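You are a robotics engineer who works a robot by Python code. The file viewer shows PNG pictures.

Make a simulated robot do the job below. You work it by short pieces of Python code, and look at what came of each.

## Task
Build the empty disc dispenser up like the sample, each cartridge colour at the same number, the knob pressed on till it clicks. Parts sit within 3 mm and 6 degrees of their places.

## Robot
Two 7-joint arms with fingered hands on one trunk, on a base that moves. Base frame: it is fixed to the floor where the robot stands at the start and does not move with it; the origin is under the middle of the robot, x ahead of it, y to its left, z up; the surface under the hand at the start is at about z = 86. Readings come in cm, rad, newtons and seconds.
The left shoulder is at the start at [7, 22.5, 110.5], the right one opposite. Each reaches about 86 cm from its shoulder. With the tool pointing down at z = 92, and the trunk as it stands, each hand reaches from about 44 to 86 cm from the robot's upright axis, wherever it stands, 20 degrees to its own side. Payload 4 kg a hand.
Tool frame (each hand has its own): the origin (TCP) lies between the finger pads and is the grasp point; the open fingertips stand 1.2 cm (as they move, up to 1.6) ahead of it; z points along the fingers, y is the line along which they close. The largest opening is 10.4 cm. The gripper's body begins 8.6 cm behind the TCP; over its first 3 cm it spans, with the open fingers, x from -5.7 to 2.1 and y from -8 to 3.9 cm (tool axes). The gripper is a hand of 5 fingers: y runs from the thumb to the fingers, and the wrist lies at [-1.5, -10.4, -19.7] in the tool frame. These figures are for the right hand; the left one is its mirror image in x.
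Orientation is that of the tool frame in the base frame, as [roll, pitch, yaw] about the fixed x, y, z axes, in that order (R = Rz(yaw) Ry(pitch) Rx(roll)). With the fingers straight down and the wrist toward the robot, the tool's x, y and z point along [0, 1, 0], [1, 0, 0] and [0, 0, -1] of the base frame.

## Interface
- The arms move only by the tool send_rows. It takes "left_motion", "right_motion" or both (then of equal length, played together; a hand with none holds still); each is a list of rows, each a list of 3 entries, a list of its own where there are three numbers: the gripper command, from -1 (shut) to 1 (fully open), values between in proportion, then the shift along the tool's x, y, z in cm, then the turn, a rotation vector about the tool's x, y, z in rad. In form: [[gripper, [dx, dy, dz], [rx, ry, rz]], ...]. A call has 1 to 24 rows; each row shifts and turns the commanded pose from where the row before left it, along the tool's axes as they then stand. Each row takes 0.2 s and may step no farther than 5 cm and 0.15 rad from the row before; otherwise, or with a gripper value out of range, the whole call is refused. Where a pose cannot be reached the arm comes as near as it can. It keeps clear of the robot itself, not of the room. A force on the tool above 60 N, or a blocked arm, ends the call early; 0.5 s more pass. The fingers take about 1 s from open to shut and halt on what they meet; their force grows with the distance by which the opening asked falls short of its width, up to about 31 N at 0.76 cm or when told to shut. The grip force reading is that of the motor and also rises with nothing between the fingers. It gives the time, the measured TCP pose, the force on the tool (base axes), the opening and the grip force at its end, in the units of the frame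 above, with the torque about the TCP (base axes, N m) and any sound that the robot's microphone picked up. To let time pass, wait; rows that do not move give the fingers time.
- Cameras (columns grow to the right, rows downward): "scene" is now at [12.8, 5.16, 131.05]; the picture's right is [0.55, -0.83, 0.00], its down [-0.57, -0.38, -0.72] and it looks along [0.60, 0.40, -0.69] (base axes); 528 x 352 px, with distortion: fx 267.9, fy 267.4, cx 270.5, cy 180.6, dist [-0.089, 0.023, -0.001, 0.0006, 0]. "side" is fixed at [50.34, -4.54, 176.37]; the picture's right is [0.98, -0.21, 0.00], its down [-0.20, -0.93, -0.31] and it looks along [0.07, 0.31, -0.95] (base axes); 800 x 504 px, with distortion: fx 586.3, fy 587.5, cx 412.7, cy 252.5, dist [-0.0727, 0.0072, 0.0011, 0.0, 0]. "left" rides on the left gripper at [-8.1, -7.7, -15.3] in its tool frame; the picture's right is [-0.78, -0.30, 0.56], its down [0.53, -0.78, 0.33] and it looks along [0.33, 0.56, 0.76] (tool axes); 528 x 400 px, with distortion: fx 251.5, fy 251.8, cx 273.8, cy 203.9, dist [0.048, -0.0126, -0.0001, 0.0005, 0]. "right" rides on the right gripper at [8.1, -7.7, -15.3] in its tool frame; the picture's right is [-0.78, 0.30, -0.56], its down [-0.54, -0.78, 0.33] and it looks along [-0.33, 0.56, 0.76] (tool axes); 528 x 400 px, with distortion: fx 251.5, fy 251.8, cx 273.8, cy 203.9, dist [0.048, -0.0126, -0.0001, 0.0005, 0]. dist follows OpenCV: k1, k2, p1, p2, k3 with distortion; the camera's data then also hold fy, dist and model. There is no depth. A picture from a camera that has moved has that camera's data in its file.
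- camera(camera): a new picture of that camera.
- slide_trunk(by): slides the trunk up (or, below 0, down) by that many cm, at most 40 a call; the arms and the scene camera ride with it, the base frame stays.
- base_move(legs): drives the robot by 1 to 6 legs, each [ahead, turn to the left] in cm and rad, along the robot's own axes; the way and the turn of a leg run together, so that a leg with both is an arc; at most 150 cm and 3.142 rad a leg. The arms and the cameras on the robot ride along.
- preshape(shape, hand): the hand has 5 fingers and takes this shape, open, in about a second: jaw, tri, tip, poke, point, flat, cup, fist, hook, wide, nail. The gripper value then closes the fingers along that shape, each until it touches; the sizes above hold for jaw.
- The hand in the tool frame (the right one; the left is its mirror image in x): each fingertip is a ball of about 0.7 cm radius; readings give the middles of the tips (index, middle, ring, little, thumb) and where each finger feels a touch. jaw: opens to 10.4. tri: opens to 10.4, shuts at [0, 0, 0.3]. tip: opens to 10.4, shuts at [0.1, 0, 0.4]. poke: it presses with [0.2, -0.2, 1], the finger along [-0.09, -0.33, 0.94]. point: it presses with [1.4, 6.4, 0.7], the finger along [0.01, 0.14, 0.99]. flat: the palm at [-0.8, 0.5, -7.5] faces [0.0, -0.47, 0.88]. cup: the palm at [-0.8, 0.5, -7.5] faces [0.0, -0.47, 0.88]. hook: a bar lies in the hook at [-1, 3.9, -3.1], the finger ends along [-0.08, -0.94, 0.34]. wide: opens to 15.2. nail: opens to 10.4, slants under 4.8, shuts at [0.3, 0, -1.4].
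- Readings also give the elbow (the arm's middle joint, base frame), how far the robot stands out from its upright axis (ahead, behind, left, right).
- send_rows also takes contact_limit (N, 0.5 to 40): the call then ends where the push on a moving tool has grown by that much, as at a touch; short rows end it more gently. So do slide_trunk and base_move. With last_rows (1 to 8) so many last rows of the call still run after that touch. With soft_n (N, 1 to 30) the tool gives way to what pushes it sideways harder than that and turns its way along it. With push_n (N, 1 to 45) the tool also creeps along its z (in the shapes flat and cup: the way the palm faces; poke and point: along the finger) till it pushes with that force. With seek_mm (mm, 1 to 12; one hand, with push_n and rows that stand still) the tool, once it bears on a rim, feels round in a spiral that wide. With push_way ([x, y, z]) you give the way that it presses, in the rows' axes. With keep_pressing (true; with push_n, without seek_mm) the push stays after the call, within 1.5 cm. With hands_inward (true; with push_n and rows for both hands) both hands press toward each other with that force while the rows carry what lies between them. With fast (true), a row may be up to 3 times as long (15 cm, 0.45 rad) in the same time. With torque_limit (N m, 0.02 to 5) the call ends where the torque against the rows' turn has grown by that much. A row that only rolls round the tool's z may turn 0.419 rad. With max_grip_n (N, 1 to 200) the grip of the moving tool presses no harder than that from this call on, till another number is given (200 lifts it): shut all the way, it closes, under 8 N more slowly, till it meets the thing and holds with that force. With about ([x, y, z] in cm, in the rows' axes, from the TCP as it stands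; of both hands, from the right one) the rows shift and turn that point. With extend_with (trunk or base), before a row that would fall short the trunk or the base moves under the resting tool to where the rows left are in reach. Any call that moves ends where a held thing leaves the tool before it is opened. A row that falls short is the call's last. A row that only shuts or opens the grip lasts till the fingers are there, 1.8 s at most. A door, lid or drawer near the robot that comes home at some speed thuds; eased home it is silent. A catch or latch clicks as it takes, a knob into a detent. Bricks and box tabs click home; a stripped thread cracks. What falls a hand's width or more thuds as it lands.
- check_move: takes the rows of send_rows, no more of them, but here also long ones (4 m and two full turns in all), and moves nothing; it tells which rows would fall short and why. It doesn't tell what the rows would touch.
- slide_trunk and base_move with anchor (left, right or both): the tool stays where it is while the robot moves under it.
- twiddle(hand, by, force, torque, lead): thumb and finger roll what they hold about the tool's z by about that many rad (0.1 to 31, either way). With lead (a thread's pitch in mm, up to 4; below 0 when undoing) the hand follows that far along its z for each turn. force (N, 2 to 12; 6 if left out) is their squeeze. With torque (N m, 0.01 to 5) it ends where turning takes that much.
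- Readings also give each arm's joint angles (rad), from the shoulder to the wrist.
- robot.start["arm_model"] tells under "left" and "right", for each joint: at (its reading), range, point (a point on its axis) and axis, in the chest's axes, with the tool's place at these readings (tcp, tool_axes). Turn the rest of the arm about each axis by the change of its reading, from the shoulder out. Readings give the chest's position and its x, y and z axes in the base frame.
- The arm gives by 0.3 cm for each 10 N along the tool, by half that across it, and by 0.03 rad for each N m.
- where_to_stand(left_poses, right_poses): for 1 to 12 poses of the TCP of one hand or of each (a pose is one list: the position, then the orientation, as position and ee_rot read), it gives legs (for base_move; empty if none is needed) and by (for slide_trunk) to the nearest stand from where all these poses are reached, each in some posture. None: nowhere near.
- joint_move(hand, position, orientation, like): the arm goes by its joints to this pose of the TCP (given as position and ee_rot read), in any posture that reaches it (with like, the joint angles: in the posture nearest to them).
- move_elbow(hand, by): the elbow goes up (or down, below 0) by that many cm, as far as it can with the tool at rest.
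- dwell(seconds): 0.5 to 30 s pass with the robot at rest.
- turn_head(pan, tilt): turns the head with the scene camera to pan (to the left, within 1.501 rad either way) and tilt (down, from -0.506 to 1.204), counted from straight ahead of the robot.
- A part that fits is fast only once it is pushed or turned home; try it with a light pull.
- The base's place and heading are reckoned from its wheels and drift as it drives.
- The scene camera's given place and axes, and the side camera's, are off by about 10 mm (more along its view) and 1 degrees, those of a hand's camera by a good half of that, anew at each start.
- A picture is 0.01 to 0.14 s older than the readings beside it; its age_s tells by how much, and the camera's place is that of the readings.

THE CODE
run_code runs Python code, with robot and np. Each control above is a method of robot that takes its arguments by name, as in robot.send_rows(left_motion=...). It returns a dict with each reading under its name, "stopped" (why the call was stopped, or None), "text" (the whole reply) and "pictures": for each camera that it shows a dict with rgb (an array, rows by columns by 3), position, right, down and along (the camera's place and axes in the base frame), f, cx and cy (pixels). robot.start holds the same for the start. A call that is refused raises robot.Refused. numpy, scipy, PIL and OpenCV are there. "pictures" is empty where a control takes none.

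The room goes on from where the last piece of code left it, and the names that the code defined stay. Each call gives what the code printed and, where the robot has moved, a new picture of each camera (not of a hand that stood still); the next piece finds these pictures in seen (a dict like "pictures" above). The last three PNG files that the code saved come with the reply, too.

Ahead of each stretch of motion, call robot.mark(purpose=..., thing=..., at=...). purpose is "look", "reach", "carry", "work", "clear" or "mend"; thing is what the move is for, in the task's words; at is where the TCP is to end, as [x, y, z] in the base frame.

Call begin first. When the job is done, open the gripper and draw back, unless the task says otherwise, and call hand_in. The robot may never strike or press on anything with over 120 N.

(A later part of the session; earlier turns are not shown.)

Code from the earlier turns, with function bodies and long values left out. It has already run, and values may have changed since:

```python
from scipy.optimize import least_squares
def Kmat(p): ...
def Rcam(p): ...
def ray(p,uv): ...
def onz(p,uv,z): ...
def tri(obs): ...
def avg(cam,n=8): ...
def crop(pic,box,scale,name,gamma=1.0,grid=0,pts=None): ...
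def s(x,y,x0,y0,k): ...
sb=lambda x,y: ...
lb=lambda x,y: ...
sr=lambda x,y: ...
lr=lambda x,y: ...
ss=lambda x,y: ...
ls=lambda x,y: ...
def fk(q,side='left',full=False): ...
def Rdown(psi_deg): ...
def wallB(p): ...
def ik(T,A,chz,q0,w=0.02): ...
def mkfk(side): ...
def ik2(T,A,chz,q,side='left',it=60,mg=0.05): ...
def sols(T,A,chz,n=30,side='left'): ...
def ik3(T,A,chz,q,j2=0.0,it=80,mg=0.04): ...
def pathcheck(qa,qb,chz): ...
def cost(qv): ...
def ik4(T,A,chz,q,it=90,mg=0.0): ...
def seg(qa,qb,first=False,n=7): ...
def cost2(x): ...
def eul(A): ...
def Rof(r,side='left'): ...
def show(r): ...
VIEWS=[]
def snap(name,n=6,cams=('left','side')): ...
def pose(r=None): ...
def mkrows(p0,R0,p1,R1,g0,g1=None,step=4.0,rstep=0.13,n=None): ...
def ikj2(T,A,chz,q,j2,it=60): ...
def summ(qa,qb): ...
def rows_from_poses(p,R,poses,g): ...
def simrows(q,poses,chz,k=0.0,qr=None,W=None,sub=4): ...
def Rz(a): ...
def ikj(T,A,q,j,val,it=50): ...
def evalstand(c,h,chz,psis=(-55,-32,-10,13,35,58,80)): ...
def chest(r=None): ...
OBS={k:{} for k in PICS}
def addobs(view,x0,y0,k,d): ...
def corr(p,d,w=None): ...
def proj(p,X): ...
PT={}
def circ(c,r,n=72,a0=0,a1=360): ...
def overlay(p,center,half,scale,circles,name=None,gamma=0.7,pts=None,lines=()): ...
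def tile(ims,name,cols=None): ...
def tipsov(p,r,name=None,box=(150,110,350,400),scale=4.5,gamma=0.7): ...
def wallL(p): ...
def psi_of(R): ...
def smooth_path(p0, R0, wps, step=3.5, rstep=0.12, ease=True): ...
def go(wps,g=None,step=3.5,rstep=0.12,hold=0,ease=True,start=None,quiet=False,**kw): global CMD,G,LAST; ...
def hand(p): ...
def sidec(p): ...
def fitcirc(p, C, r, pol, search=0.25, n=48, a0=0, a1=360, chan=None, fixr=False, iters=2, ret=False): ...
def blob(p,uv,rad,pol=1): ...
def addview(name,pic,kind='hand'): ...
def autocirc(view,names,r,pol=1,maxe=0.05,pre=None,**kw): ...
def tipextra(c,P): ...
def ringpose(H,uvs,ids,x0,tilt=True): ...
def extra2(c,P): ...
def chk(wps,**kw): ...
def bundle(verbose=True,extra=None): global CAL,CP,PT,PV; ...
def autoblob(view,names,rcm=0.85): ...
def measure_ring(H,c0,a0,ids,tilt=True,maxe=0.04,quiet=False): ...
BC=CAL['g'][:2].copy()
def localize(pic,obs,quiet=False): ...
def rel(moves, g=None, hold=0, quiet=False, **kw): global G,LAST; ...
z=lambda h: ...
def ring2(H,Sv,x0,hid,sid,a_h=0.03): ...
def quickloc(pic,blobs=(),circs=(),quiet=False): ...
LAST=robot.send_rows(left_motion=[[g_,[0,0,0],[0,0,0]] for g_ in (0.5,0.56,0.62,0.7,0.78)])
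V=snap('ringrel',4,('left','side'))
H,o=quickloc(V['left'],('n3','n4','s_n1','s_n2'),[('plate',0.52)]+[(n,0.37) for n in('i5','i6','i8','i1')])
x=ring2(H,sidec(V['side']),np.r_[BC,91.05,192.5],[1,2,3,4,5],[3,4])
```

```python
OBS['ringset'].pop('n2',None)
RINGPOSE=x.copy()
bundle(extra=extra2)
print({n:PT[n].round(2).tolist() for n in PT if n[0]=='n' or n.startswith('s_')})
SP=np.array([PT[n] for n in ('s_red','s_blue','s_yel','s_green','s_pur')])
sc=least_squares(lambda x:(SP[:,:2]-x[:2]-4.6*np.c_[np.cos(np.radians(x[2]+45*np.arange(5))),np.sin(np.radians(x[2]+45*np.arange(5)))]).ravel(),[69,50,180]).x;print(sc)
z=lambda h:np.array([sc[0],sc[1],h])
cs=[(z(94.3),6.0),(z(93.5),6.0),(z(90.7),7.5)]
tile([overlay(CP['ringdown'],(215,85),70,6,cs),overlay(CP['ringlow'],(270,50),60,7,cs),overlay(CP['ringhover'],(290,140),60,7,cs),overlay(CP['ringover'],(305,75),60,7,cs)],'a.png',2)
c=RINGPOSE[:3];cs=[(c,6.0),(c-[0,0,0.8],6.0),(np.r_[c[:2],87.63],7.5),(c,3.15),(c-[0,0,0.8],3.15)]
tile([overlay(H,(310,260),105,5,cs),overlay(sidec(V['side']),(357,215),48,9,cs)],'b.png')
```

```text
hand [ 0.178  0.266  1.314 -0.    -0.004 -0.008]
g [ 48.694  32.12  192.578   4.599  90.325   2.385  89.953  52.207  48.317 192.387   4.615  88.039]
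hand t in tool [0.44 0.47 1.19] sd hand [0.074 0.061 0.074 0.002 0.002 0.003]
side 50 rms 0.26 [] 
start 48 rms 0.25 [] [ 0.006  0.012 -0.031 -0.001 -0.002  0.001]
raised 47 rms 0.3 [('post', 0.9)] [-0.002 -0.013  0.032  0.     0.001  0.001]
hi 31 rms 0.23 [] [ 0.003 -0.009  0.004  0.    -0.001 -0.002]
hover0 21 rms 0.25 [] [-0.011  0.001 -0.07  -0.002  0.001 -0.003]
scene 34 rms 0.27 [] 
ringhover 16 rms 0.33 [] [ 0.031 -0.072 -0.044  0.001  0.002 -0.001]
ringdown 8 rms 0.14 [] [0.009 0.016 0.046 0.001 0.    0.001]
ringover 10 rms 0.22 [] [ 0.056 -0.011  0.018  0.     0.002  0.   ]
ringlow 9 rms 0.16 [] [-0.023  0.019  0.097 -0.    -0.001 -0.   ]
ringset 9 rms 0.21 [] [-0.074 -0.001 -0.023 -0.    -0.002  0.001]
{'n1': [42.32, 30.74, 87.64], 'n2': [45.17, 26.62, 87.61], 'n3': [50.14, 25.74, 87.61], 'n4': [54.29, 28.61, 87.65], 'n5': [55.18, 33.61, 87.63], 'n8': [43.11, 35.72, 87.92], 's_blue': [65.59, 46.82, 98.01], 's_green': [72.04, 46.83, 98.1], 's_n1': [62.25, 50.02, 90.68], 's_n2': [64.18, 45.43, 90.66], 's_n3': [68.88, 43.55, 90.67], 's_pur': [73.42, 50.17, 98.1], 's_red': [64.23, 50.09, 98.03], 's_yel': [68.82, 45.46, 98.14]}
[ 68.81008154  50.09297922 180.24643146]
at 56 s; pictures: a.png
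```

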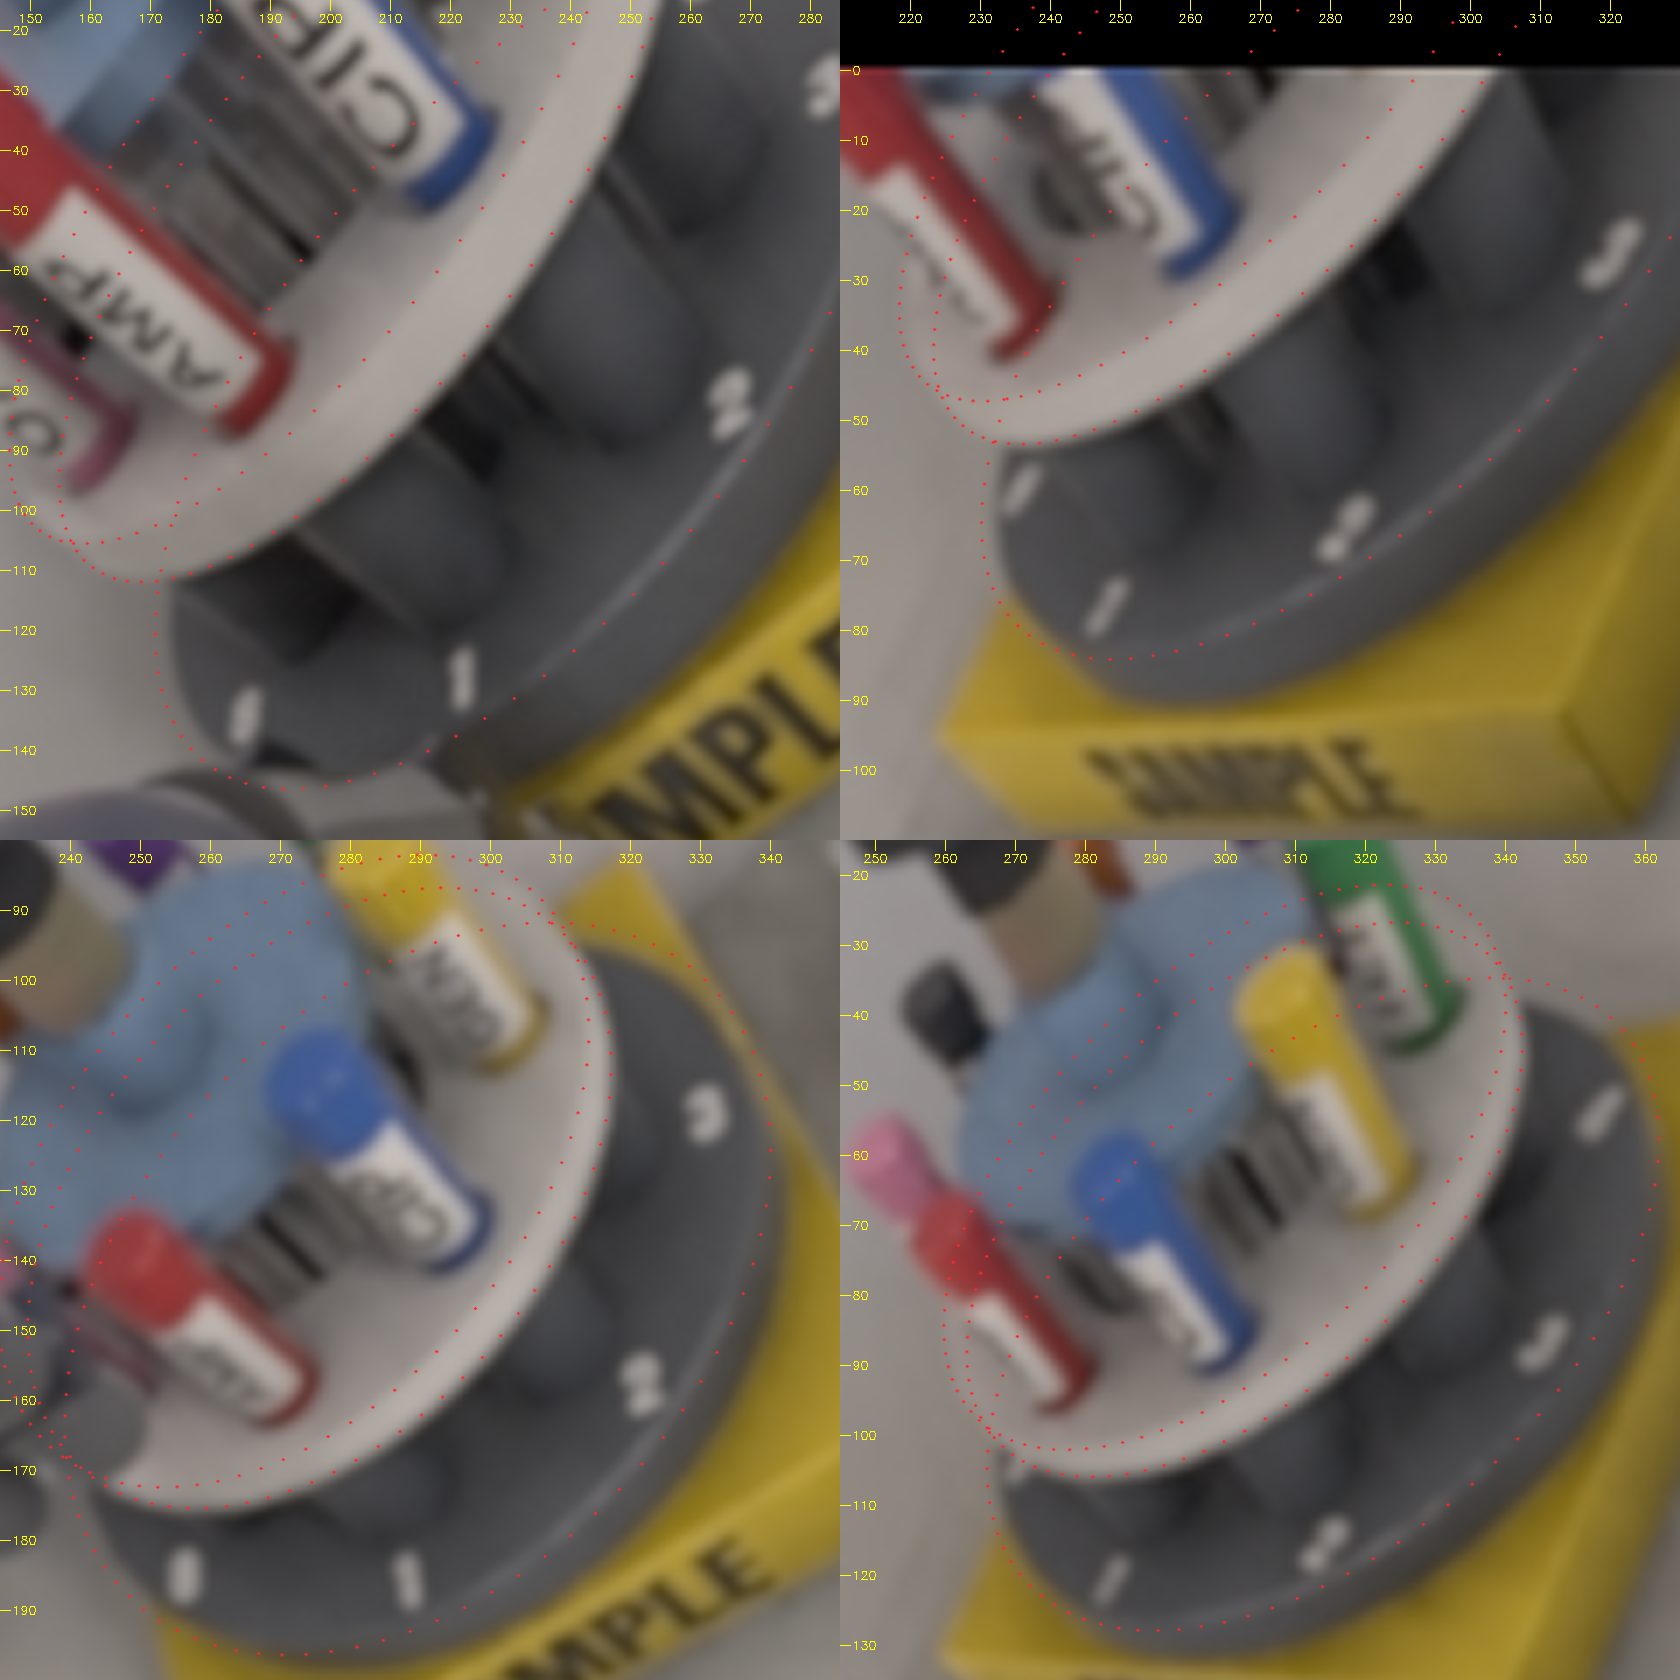

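```python
addobs('side',305,160,8,dict(A1=(343,962),A2=(510,874),A3=(678,783),A4=(843,692),B1=(435,1125),B2=(604,1031),B3=(772,937),B4=(939,846)))
addobs('hover0',190,140,5,dict(A1=(898,1211),A2=(835,1032),A3=(786,879),A4=(735,742),B1=(1055,1177),B2=(975,995),B3=(908,836),B4=(850,700)))
addobs('hi',190,150,5,dict(A1=(985,1100),A2=(935,958),A3=(883,832),A4=(836,720),B1=(1114,1075),B2=(1048,928),B3=(988,799),B4=(935,685)))
OBS['ringover'].update(A4=(478,271.5),A3=(467,323),A2=(456,379));OBS['ringlow'].update(A4=(497,244),A3=(481,328));OBS['start']['A4']=lr(1240,630)
PN=['A1','A2','A3','A4','B1','B2','B3','B4']
for n in PN:
    X,e=tri([(CP[v],OBS[v][n]) for v in OBS if n in OBS[v]]);PT[n]=X;print(n,X.round(2),e)
cs=[(PT[n],0.65) for n in PN]
tile([overlay(CP['ringlow'],(470,300),85,5,cs),overlay(CP['ringover'],(470,320),75,5.6,cs),overlay(CP['side'],(385,280),55,7.7,cs),overlay(CP['start'],(485,125),45,9.4,cs)],'a.png',2)
```

```text
A1 [45.49 19.58 92.31] [0.03, 0.04, 0.05]
A2 [48.93 20.56 92.21] [0.08, 0.13, 0.1, 0.03]
A3 [52.33 21.57 92.22] [0.09, 0.07, 0.03, 0.05, 0.06]
A4 [55.72 22.6  92.47] [0.08, 0.07, 0.1, 0.08, 0.04, 0.06]
B1 [46.58 16.09 92.36] [0.01, 0.02, 0.03]
B2 [50.   17.15 92.46] [0.04, 0.04, 0.03]
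B3 [53.39 18.04 93.2 ] [0.04, 0.01, 0.05]
B4 [56.69 19.04 93.31] [0.05, 0.06, 0.02]
at 56 s; pictures: a.png
```

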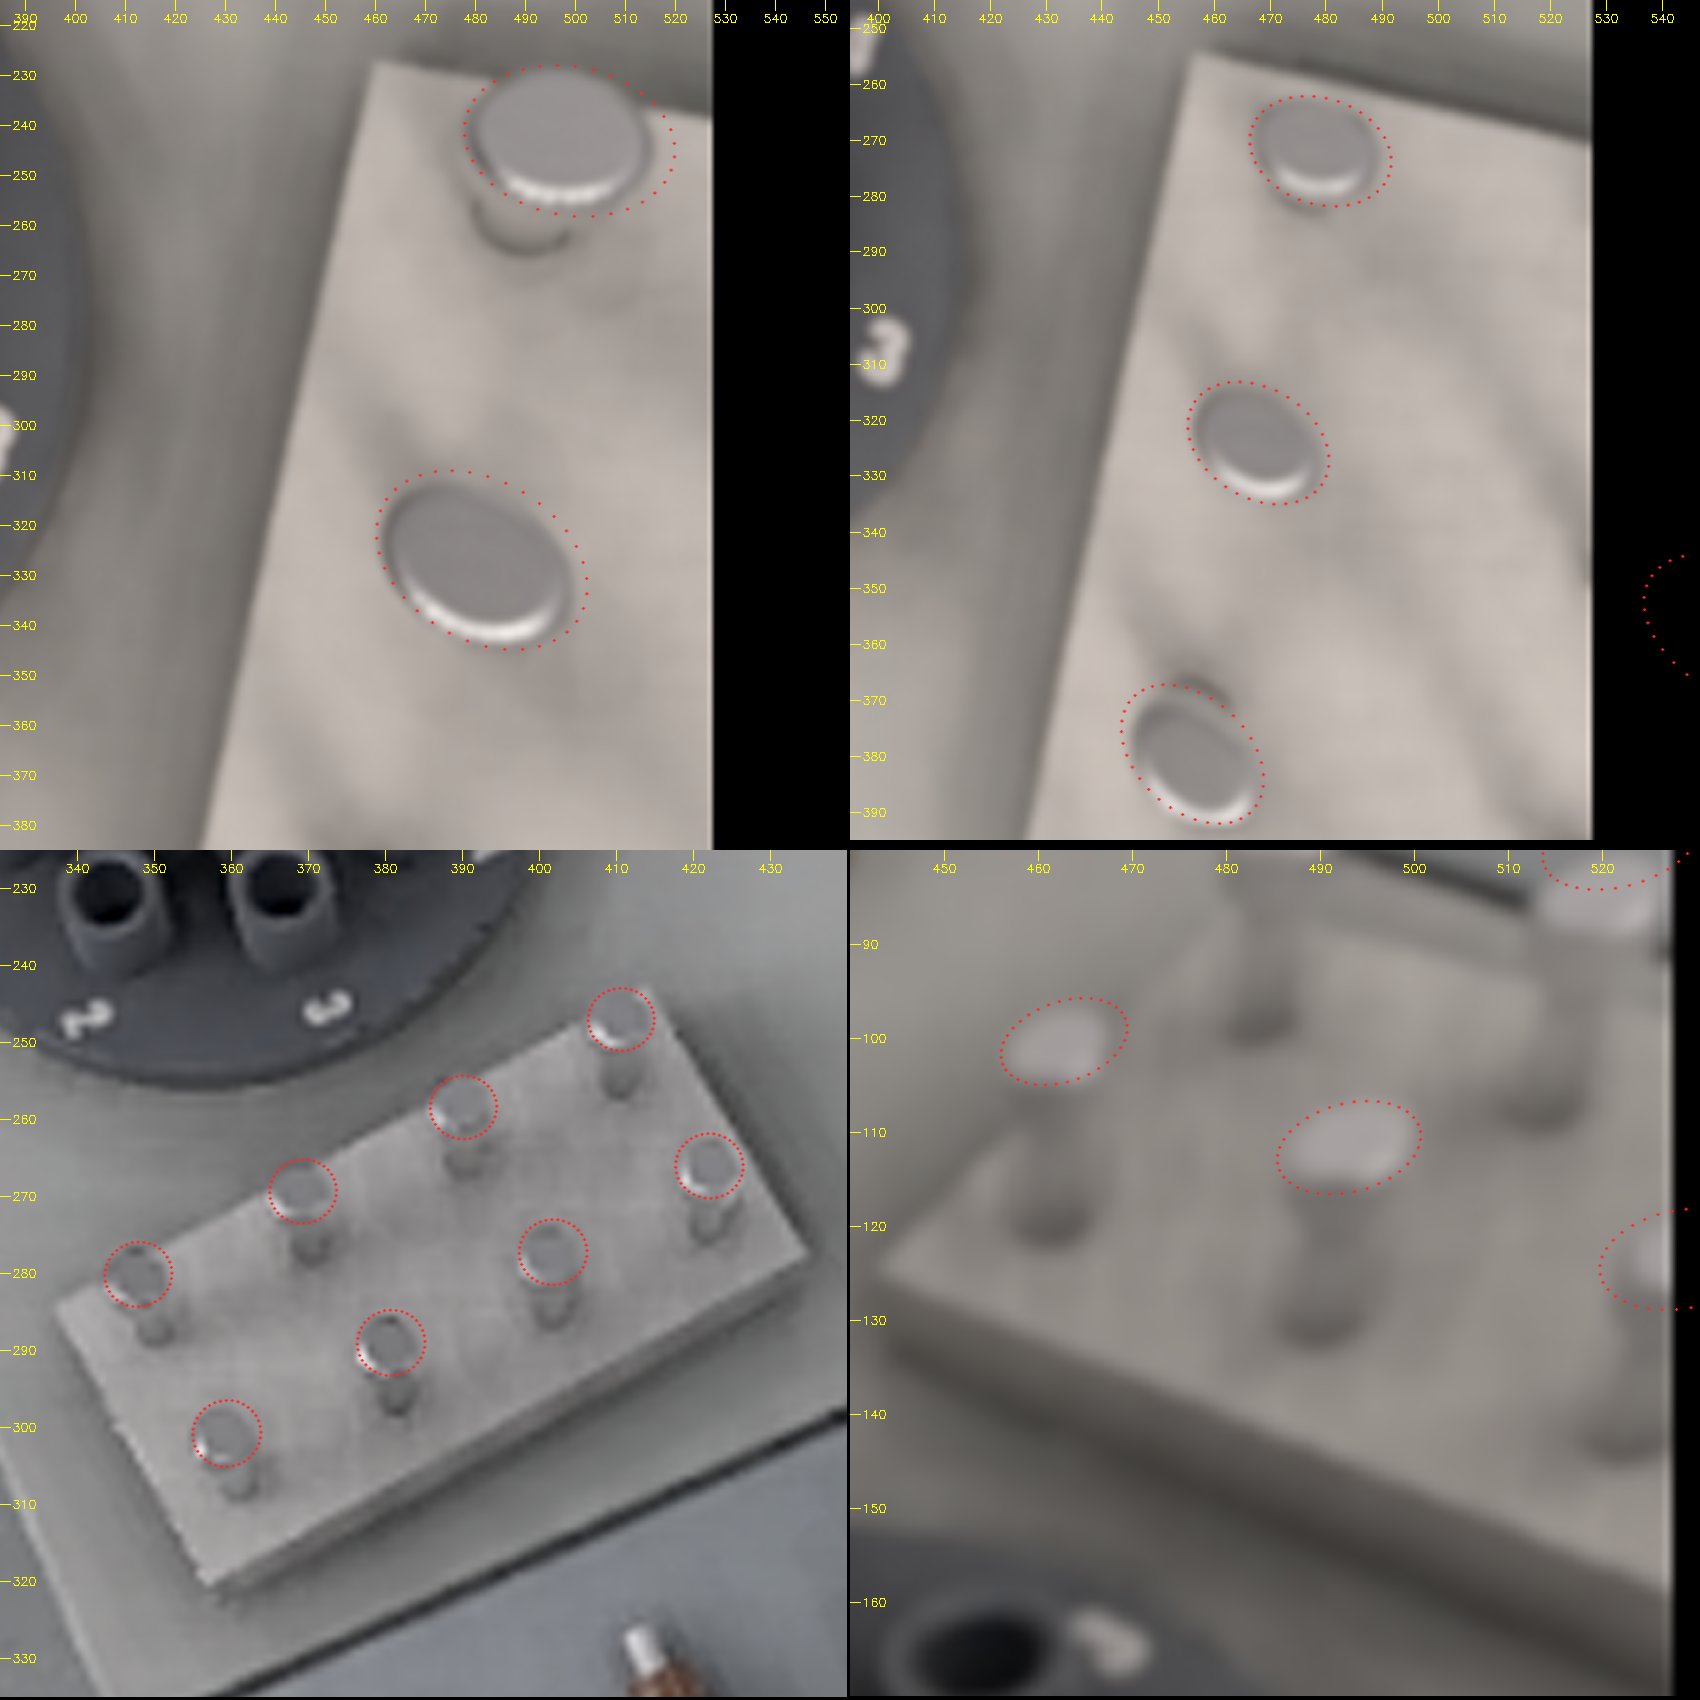

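```python
CMD=None
p,R=pose()
robot.mark(purpose='clear',thing='guide ring',at=[p[0],p[1],100.5])
go([(p+[0,0,4],R),(p+[0.3,-0.3,10],R)],step=3,ease=False,quiet=True)
robot.mark(purpose='reach',thing='first pin',at=[55.7,22.6,91.9])
go([(np.array([55.0,23.0,100.0]),Rdown(62))],step=3.5)
LAST=robot.preshape(shape='tip',hand='left');G=1.0;print(LAST['left_opening'],LAST['left_fingertips'])
V=snap('tip0',6,('left','side','scene'))
```

```text
err [ 0.03  0.16 -0.02] [0. 0. 0.]
t 58.4 stopped None pos [55.15, 22.77, 99.94] rot [-3.141, 0.0, 2.654] F [-0.3, -0.3, -0.1] T [0.0, 0.05, 0.01] open 13.65 grip 0.0
  q [1.054, 1.326, -1.356, 2.0, 0.726, -1.587, 1.946] elbow [26.76, 34.83, 126.52] wall 14.6 chest [4.74, -17.17, 131.11]
  err [ 0.15 -0.23 -0.06] [-0.03  0.02  0.06]
9.91 [[-0.01, 5.93, 0.18], [0.9, -0.2, -4.15], [2.59, -0.58, -5.09], [3.64, -0.72, -5.64], [0.04, -6.05, 0.13]]
at 59 s; pictures: scene, left, side
```

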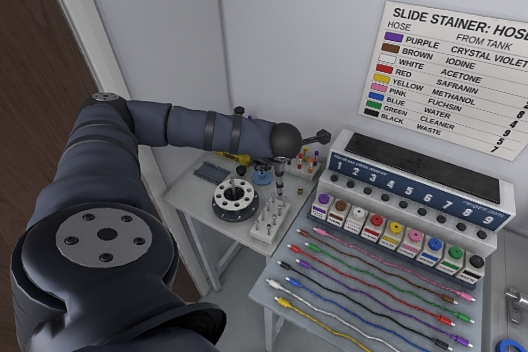

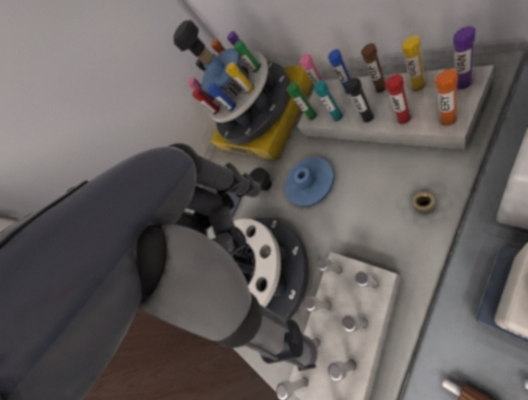

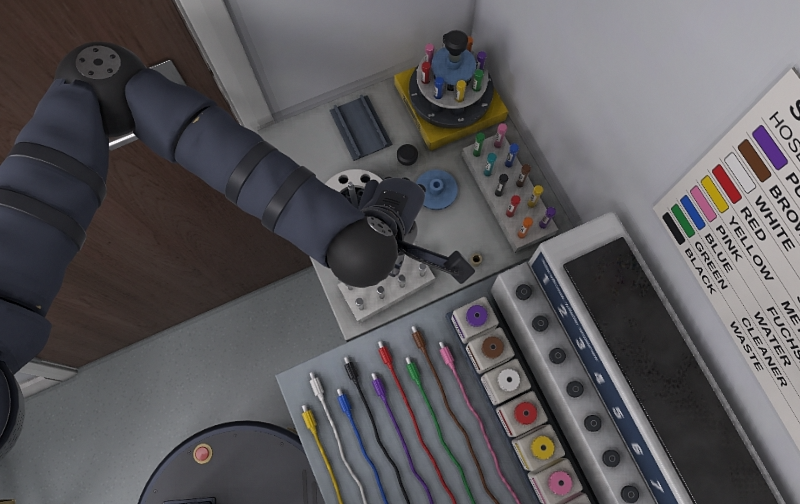

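```python
H=hand(V['left']);tipsov(H,LAST,'a.png',(140,130,340,380),5.5,0.55)
cs=[(PT[n],0.57) for n in PN]+[(np.r_[PT[n][:2],88.6],0.35) for n in PN]
overlay(H,(335,325),75,8,cs,'b.png')
overlay(H,(385,90),105,6,[(PT[n],0.68) for n in ('green','pink','blue','teal','black','brown','red','yellow','orange','purple')],'c.png')
```

```text
at 59 s; pictures: a.png, b.png, c.png
```

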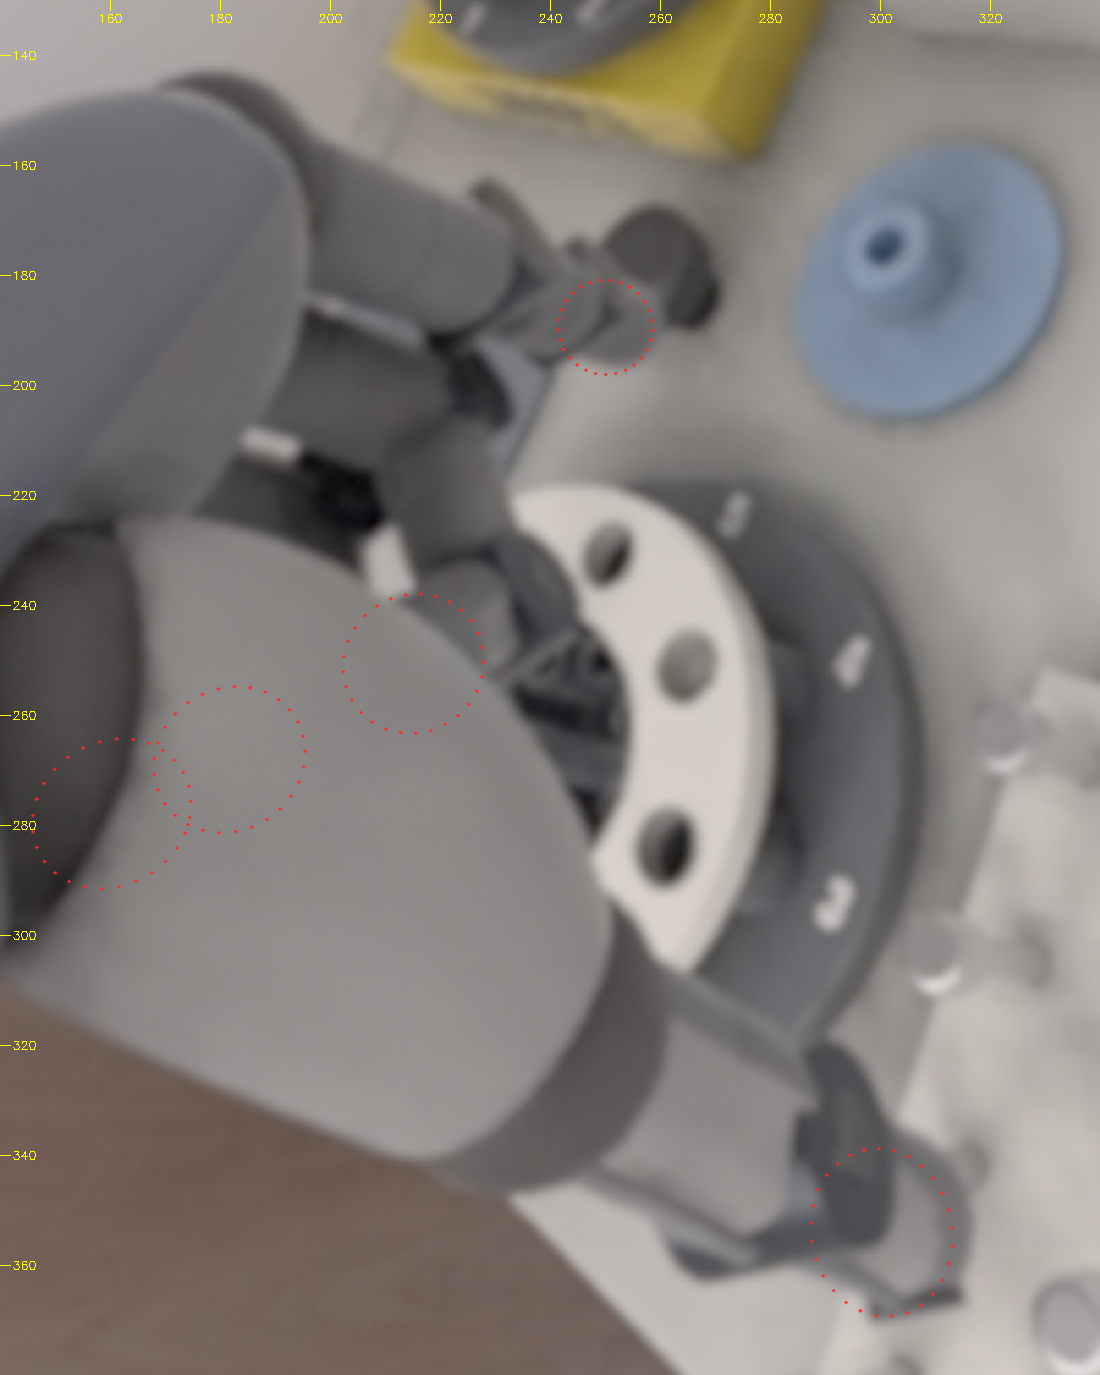

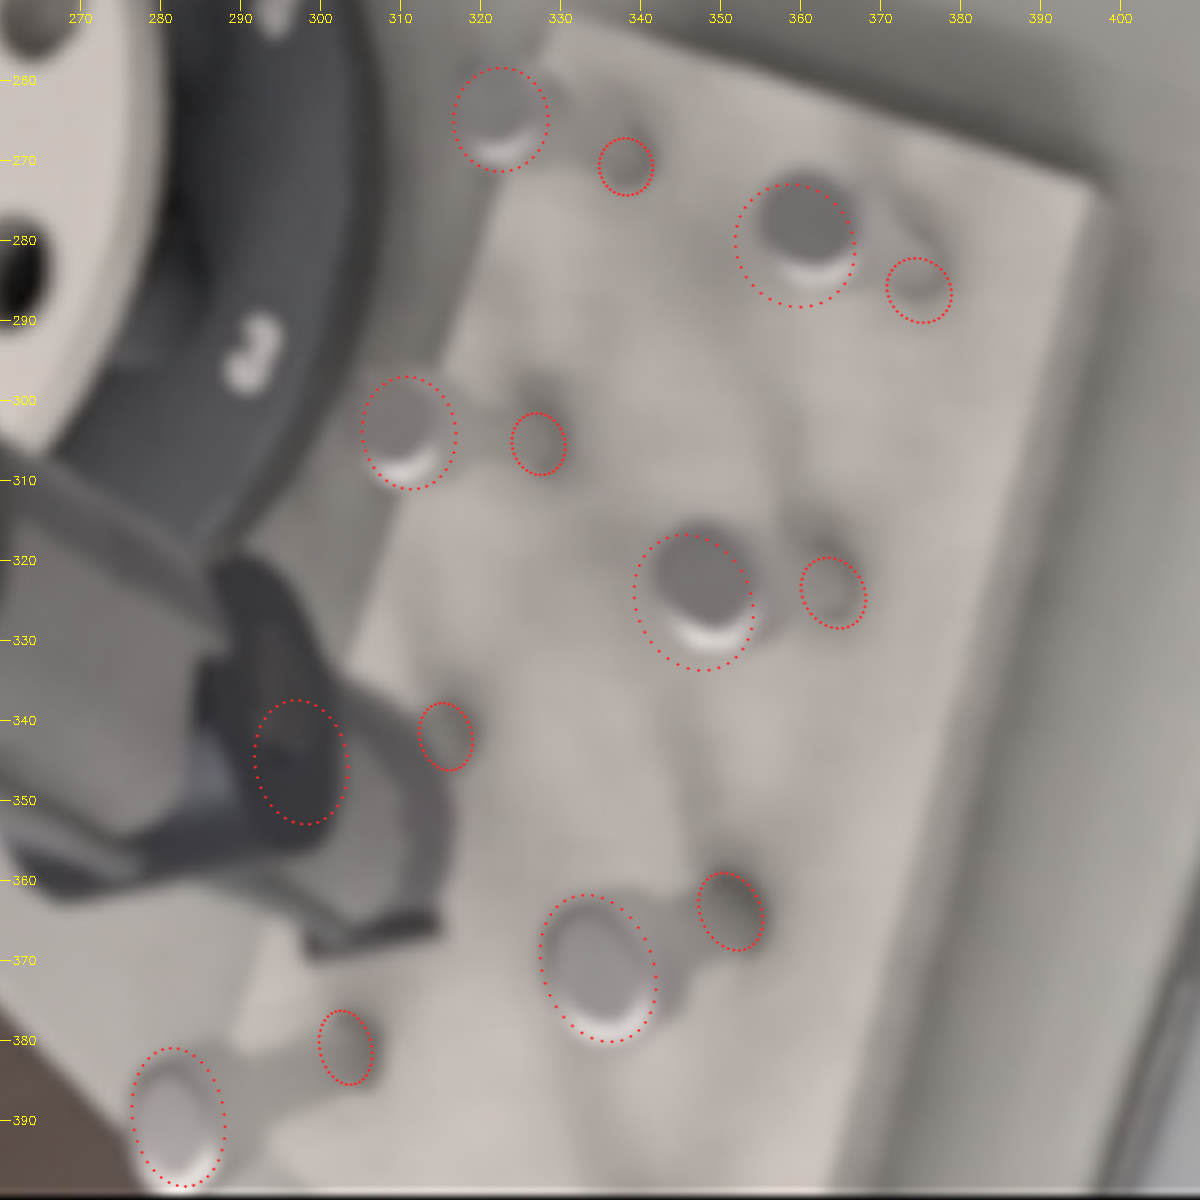

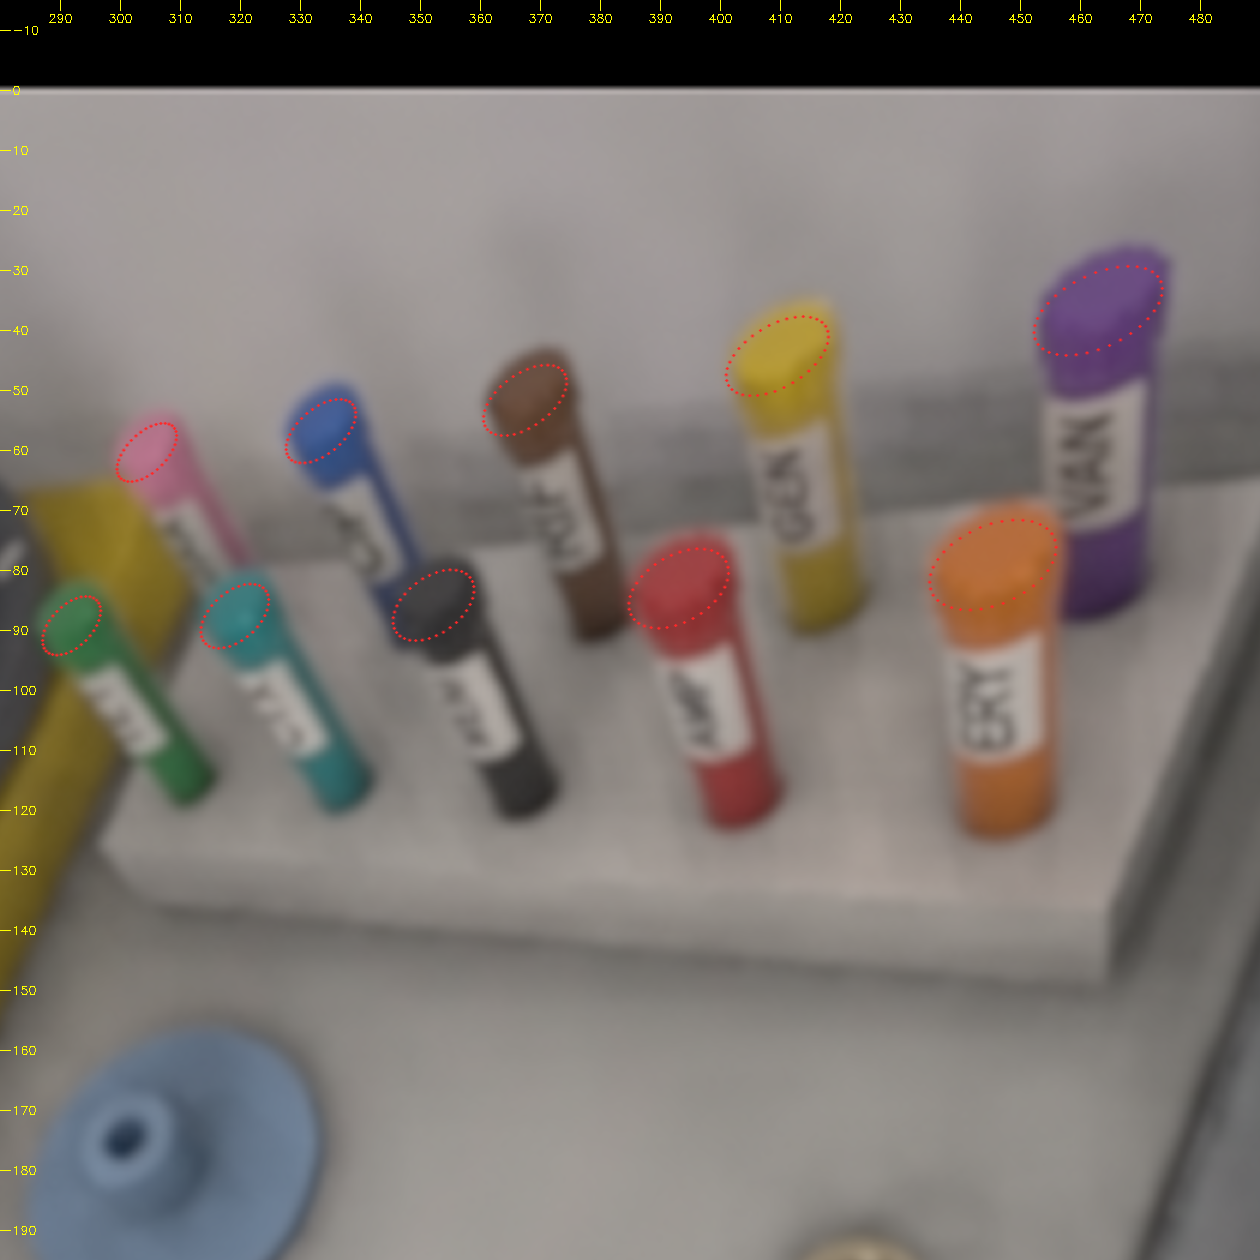

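```python
addview('tip0',V['left'])
OBS['tip0'].update(A4=(321.6,263.5),A3=(310.3,303.3),B4=(361.0,278.6),B3=(348.2,323.0),B2=(334.8,370.8),A1=(281.8,390))
addobs('tip0',280,-15,6,dict(purple=(1102,294),yellow=(781,343),brown=(530,387),blue=(325,416),pink=(150,441),orange=(997,549),red=(682,567),black=(437,593),teal=(239,604),green=(75,613)))
OBS['ringlow'].update(A4=(496.8,242.5),A3=(480.8,327.8));OBS['ringover'].update(A4=(478.3,271.2),A3=(467.2,323.6),A2=(456.3,380.3))
autoblob('tip0',['n3','n4','n5','s_n2','s_n3']);autocirc('tip0',['plate'],0.52,search=0.3);autocirc('tip0',['bush'],0.52,search=0.3,iters=3)
for v in ('side','hover0','hi'):autocirc(v,['bush'],0.5,search=0.25)
def extra3(c,P):
    z_=np.array([P[n][2] for n in PN]);zc=np.array([P[n][2] for n in CN])
    return np.r_[extra2(c,P),(z_-z_.mean())/0.02,(zc-zc.mean())/0.02]
CN=['green','pink','blue','teal','black','brown','red','yellow','orange','purple']
for v in OBS: OBS[v].pop('n8',None) if v=='side' else None
bundle(extra=extra3)
PP=np.array([PT[n] for n in PN]);ij=np.array([[i,-j] for j in (0,1) for i in range(4)],float)
def gridf(x,ij): return x[:2]+(ij*x[3:5])@Rz(x[2])[:2,:2].T
s_=least_squares(lambda x:(gridf(x,ij)-PP[:,:2]).ravel(),[45,20,0.29,3.5,3.5]);print(s_.x,np.degrees(s_.x[2]),s_.fun.round(2),PP[:,2].mean())
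PING=dict(zip(PN,np.c_[gridf(s_.x,ij),np.full(8,PP[:,2].mean())]))
p,R=pose();H=hand(V['left']);co=R.T@(H['position']-p)
for uv in [(232,198),(234,226),(245,241),(228,254),(205,222)]:
    d=R.T@ray(H,uv)[0];print(uv,[(co+d*(x_-co[0])/d[0]).round(1).tolist() for x_ in (0.3,0.9,2.6)])
```

```text
tip0 n3 [-0.1 -0.9] | tip0 n4 [ 0.1 -0.8] | tip0 n5 [ 0.2 -1.1] | tip0 s_n2 [ 0.3 -0.4] | tip0 s_n3 [ 0.5 -0.7] | 
tip0:plate d=[0.11 0.04] r=0.48 e=0.014  | 
tip0:bush d=[ 0.07 -0.01] r=0.54 e=0.036  | 
side:bush d=[-0.08 -0.02] r=0.56 e=0.026  | 
hover0:bush d=[0.02 0.01] r=0.46 e=0.024  | 
hi:bush d=[ 0.02 -0.01] r=0.43 e=0.039  | 
hand [ 0.224  0.251  1.292 -0.001 -0.007 -0.009]
g [ 48.711  32.109 192.687   4.598  90.36    2.385  89.992  52.186  48.309 192.518   4.613  88.103]
hand t in tool [0.39 0.46 1.19] sd hand [0.07  0.059 0.072 0.002 0.002 0.003]
side 57 rms 0.26 [] 
start 49 rms 0.3 [] [ 0.     0.007 -0.025 -0.002 -0.003  0.001]
raised 47 rms 0.3 [('post', 0.9)] [-0.001 -0.012  0.019 -0.     0.001  0.001]
hi 39 rms 0.33 [('A2', 1.0)] [-0.023 -0.022  0.004  0.001  0.001 -0.002]
hover0 29 rms 0.34 [] [ 0.001  0.027 -0.088 -0.     0.002 -0.003]
scene 34 rms 0.27 [] 
ringhover 16 rms 0.34 [] [ 0.026 -0.078 -0.066  0.001  0.003 -0.001]
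ringdown 8 rms 0.14 [] [-0.018  0.01   0.027  0.001  0.     0.001]
ringover 13 rms 0.31 [] [ 0.056 -0.005 -0.011  0.001  0.002  0.   ]
ringlow 11 rms 0.18 [] [-0.01  -0.025  0.079 -0.001 -0.002  0.   ]
ringset 9 rms 0.21 [] [-0.08  -0.017 -0.025 -0.    -0.002  0.001]
tip0 23 rms 0.42 [('red', 1.2)] [ 0.053  0.063  0.106 -0.001 -0.002 -0.   ]
[45.57460097 19.46533235  0.30180335  3.55312931  3.55439603] 17.292058205458137 [ 0.02 -0.04 -0.01  0.01  0.01  0.03 -0.01  0.   -0.    0.02 -0.02  0.   -0.01 -0.01  0.02 -0.01] 92.5092246726663
(232, 198) [[0.3, 4.1, -2.2], [0.9, 5.0, -1.3], [2.6, 7.3, 1.1]]
(234, 226) [[0.3, 1.6, -2.7], [0.9, 2.2, -1.9], [2.6, 4.0, 0.4]]
(245, 241) [[0.3, 0.7, -1.9], [0.9, 1.2, -1.1], [2.6, 2.8, 1.4]]
(228, 254) [[0.3, -0.7, -3.9], [0.9, -0.2, -3.1], [2.6, 1.1, -1.0]]
(205, 222) [[0.3, 1.0, -5.2], [0.9, 1.6, -4.6], [2.6, 3.3, -2.8]]
at 59 s; pictures: none, as the robot has not moved
```

```python
BC=CAL['g'][:2].copy()
def setq(c,a,z=91.3):
    for i in range(8): t=np.radians(a+45*i);PT[f'q{i+1}']=np.array([c[0]+4.6*np.cos(t),c[1]+4.6*np.sin(t),z])
setq(BC,CAL['g'][2]-0.1)
QN=[f'q{i}' for i in range(1,9)]
HP_true=lambda H:(lambda Rt:(H['position']-Rt@CAMT(),Rt))(Rcam(H).T@CAMR())
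_v=VIEWS[-1]
def CAMR(): return Rcam(hand(_v['left']))@pose(_v['r'])[1]
def CAMT(): p_,R_=pose(_v['r']);return R_.T@(hand(_v['left'])['position']-p_)
print(CAMT(),HP_true(CP['tip0'])[0],pose()[0])
for v in VIEWS:
    if 'left' in v:
        p_,R_=pose(v['r']);print(v['name'],(R_.T@(v['left']['position']-p_)).round(2),end='; ')
pt,Rt=HP_true(CP['tip0'])
go([(PING['A4']+[0,0,2.0],Rdown(62.6))],g=-0.55,step=1.5,start=(pt,Rt));print(LAST['left_fingertips'])
V=snap('pin1h',6,('left','side'))
tipsov(hand(V['left']),LAST,'a.png',(190,150,430,390),5,0.7)
```

```text
[ -7.91715046  -7.0403724  -14.00514137] [55.00627133 22.86074726 99.9445884 ] [ 55.06  22.84 100.06]
start [ -8.18  -7.5  -15.21]; raised [ -8.23  -7.49 -15.29]; via1 [ -8.01  -7.69 -15.2 ]; hi [ -8.22  -7.67 -15.32]; hover0 [ -8.13  -7.49 -15.26]; ringhover [ -8.14  -7.61 -15.18]; ringdown [ -8.27  -7.66 -15.29]; ringgrip [ -8.21  -7.42 -15.24]; ringover [ -8.23  -7.64 -15.28]; ringlow [ -8.33  -7.61 -15.3 ]; ringset [ -8.12  -7.67 -15.17]; ringset2 [ -8.11  -7.68 -15.17]; ringset3 [ -8.22  -7.66 -15.36]; ringset4 [ -8.27  -7.47 -15.26]; ringrel [ -8.27  -7.54 -15.27]; tip0 [ -8.31  -7.5  -15.2 ]; t 60.8 stopped None pos [55.93, 22.38, 94.65] rot [-3.139, -0.001, 2.664] F [0.1, -0.4, -1.0] T [-0.01, 0.01, 0.0] open 3.11 grip 2.9
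  q [1.018, 1.253, -1.452, 1.904, 0.658, -1.497, 2.023] elbow [28.12, 33.55, 124.79] wall 16.2 chest [4.64, -17.26, 130.94]
  err [ 0.18 -0.25  0.14] [-0.11  0.12  0.04]
[[-0.01, 2.26, 0.33], [0.9, -0.37, -4.87], [2.45, -0.68, -5.52], [3.55, -0.91, -6.21], [0.0, -2.56, 0.24]]
at 61 s; pictures: scene, left, side, a.png
```

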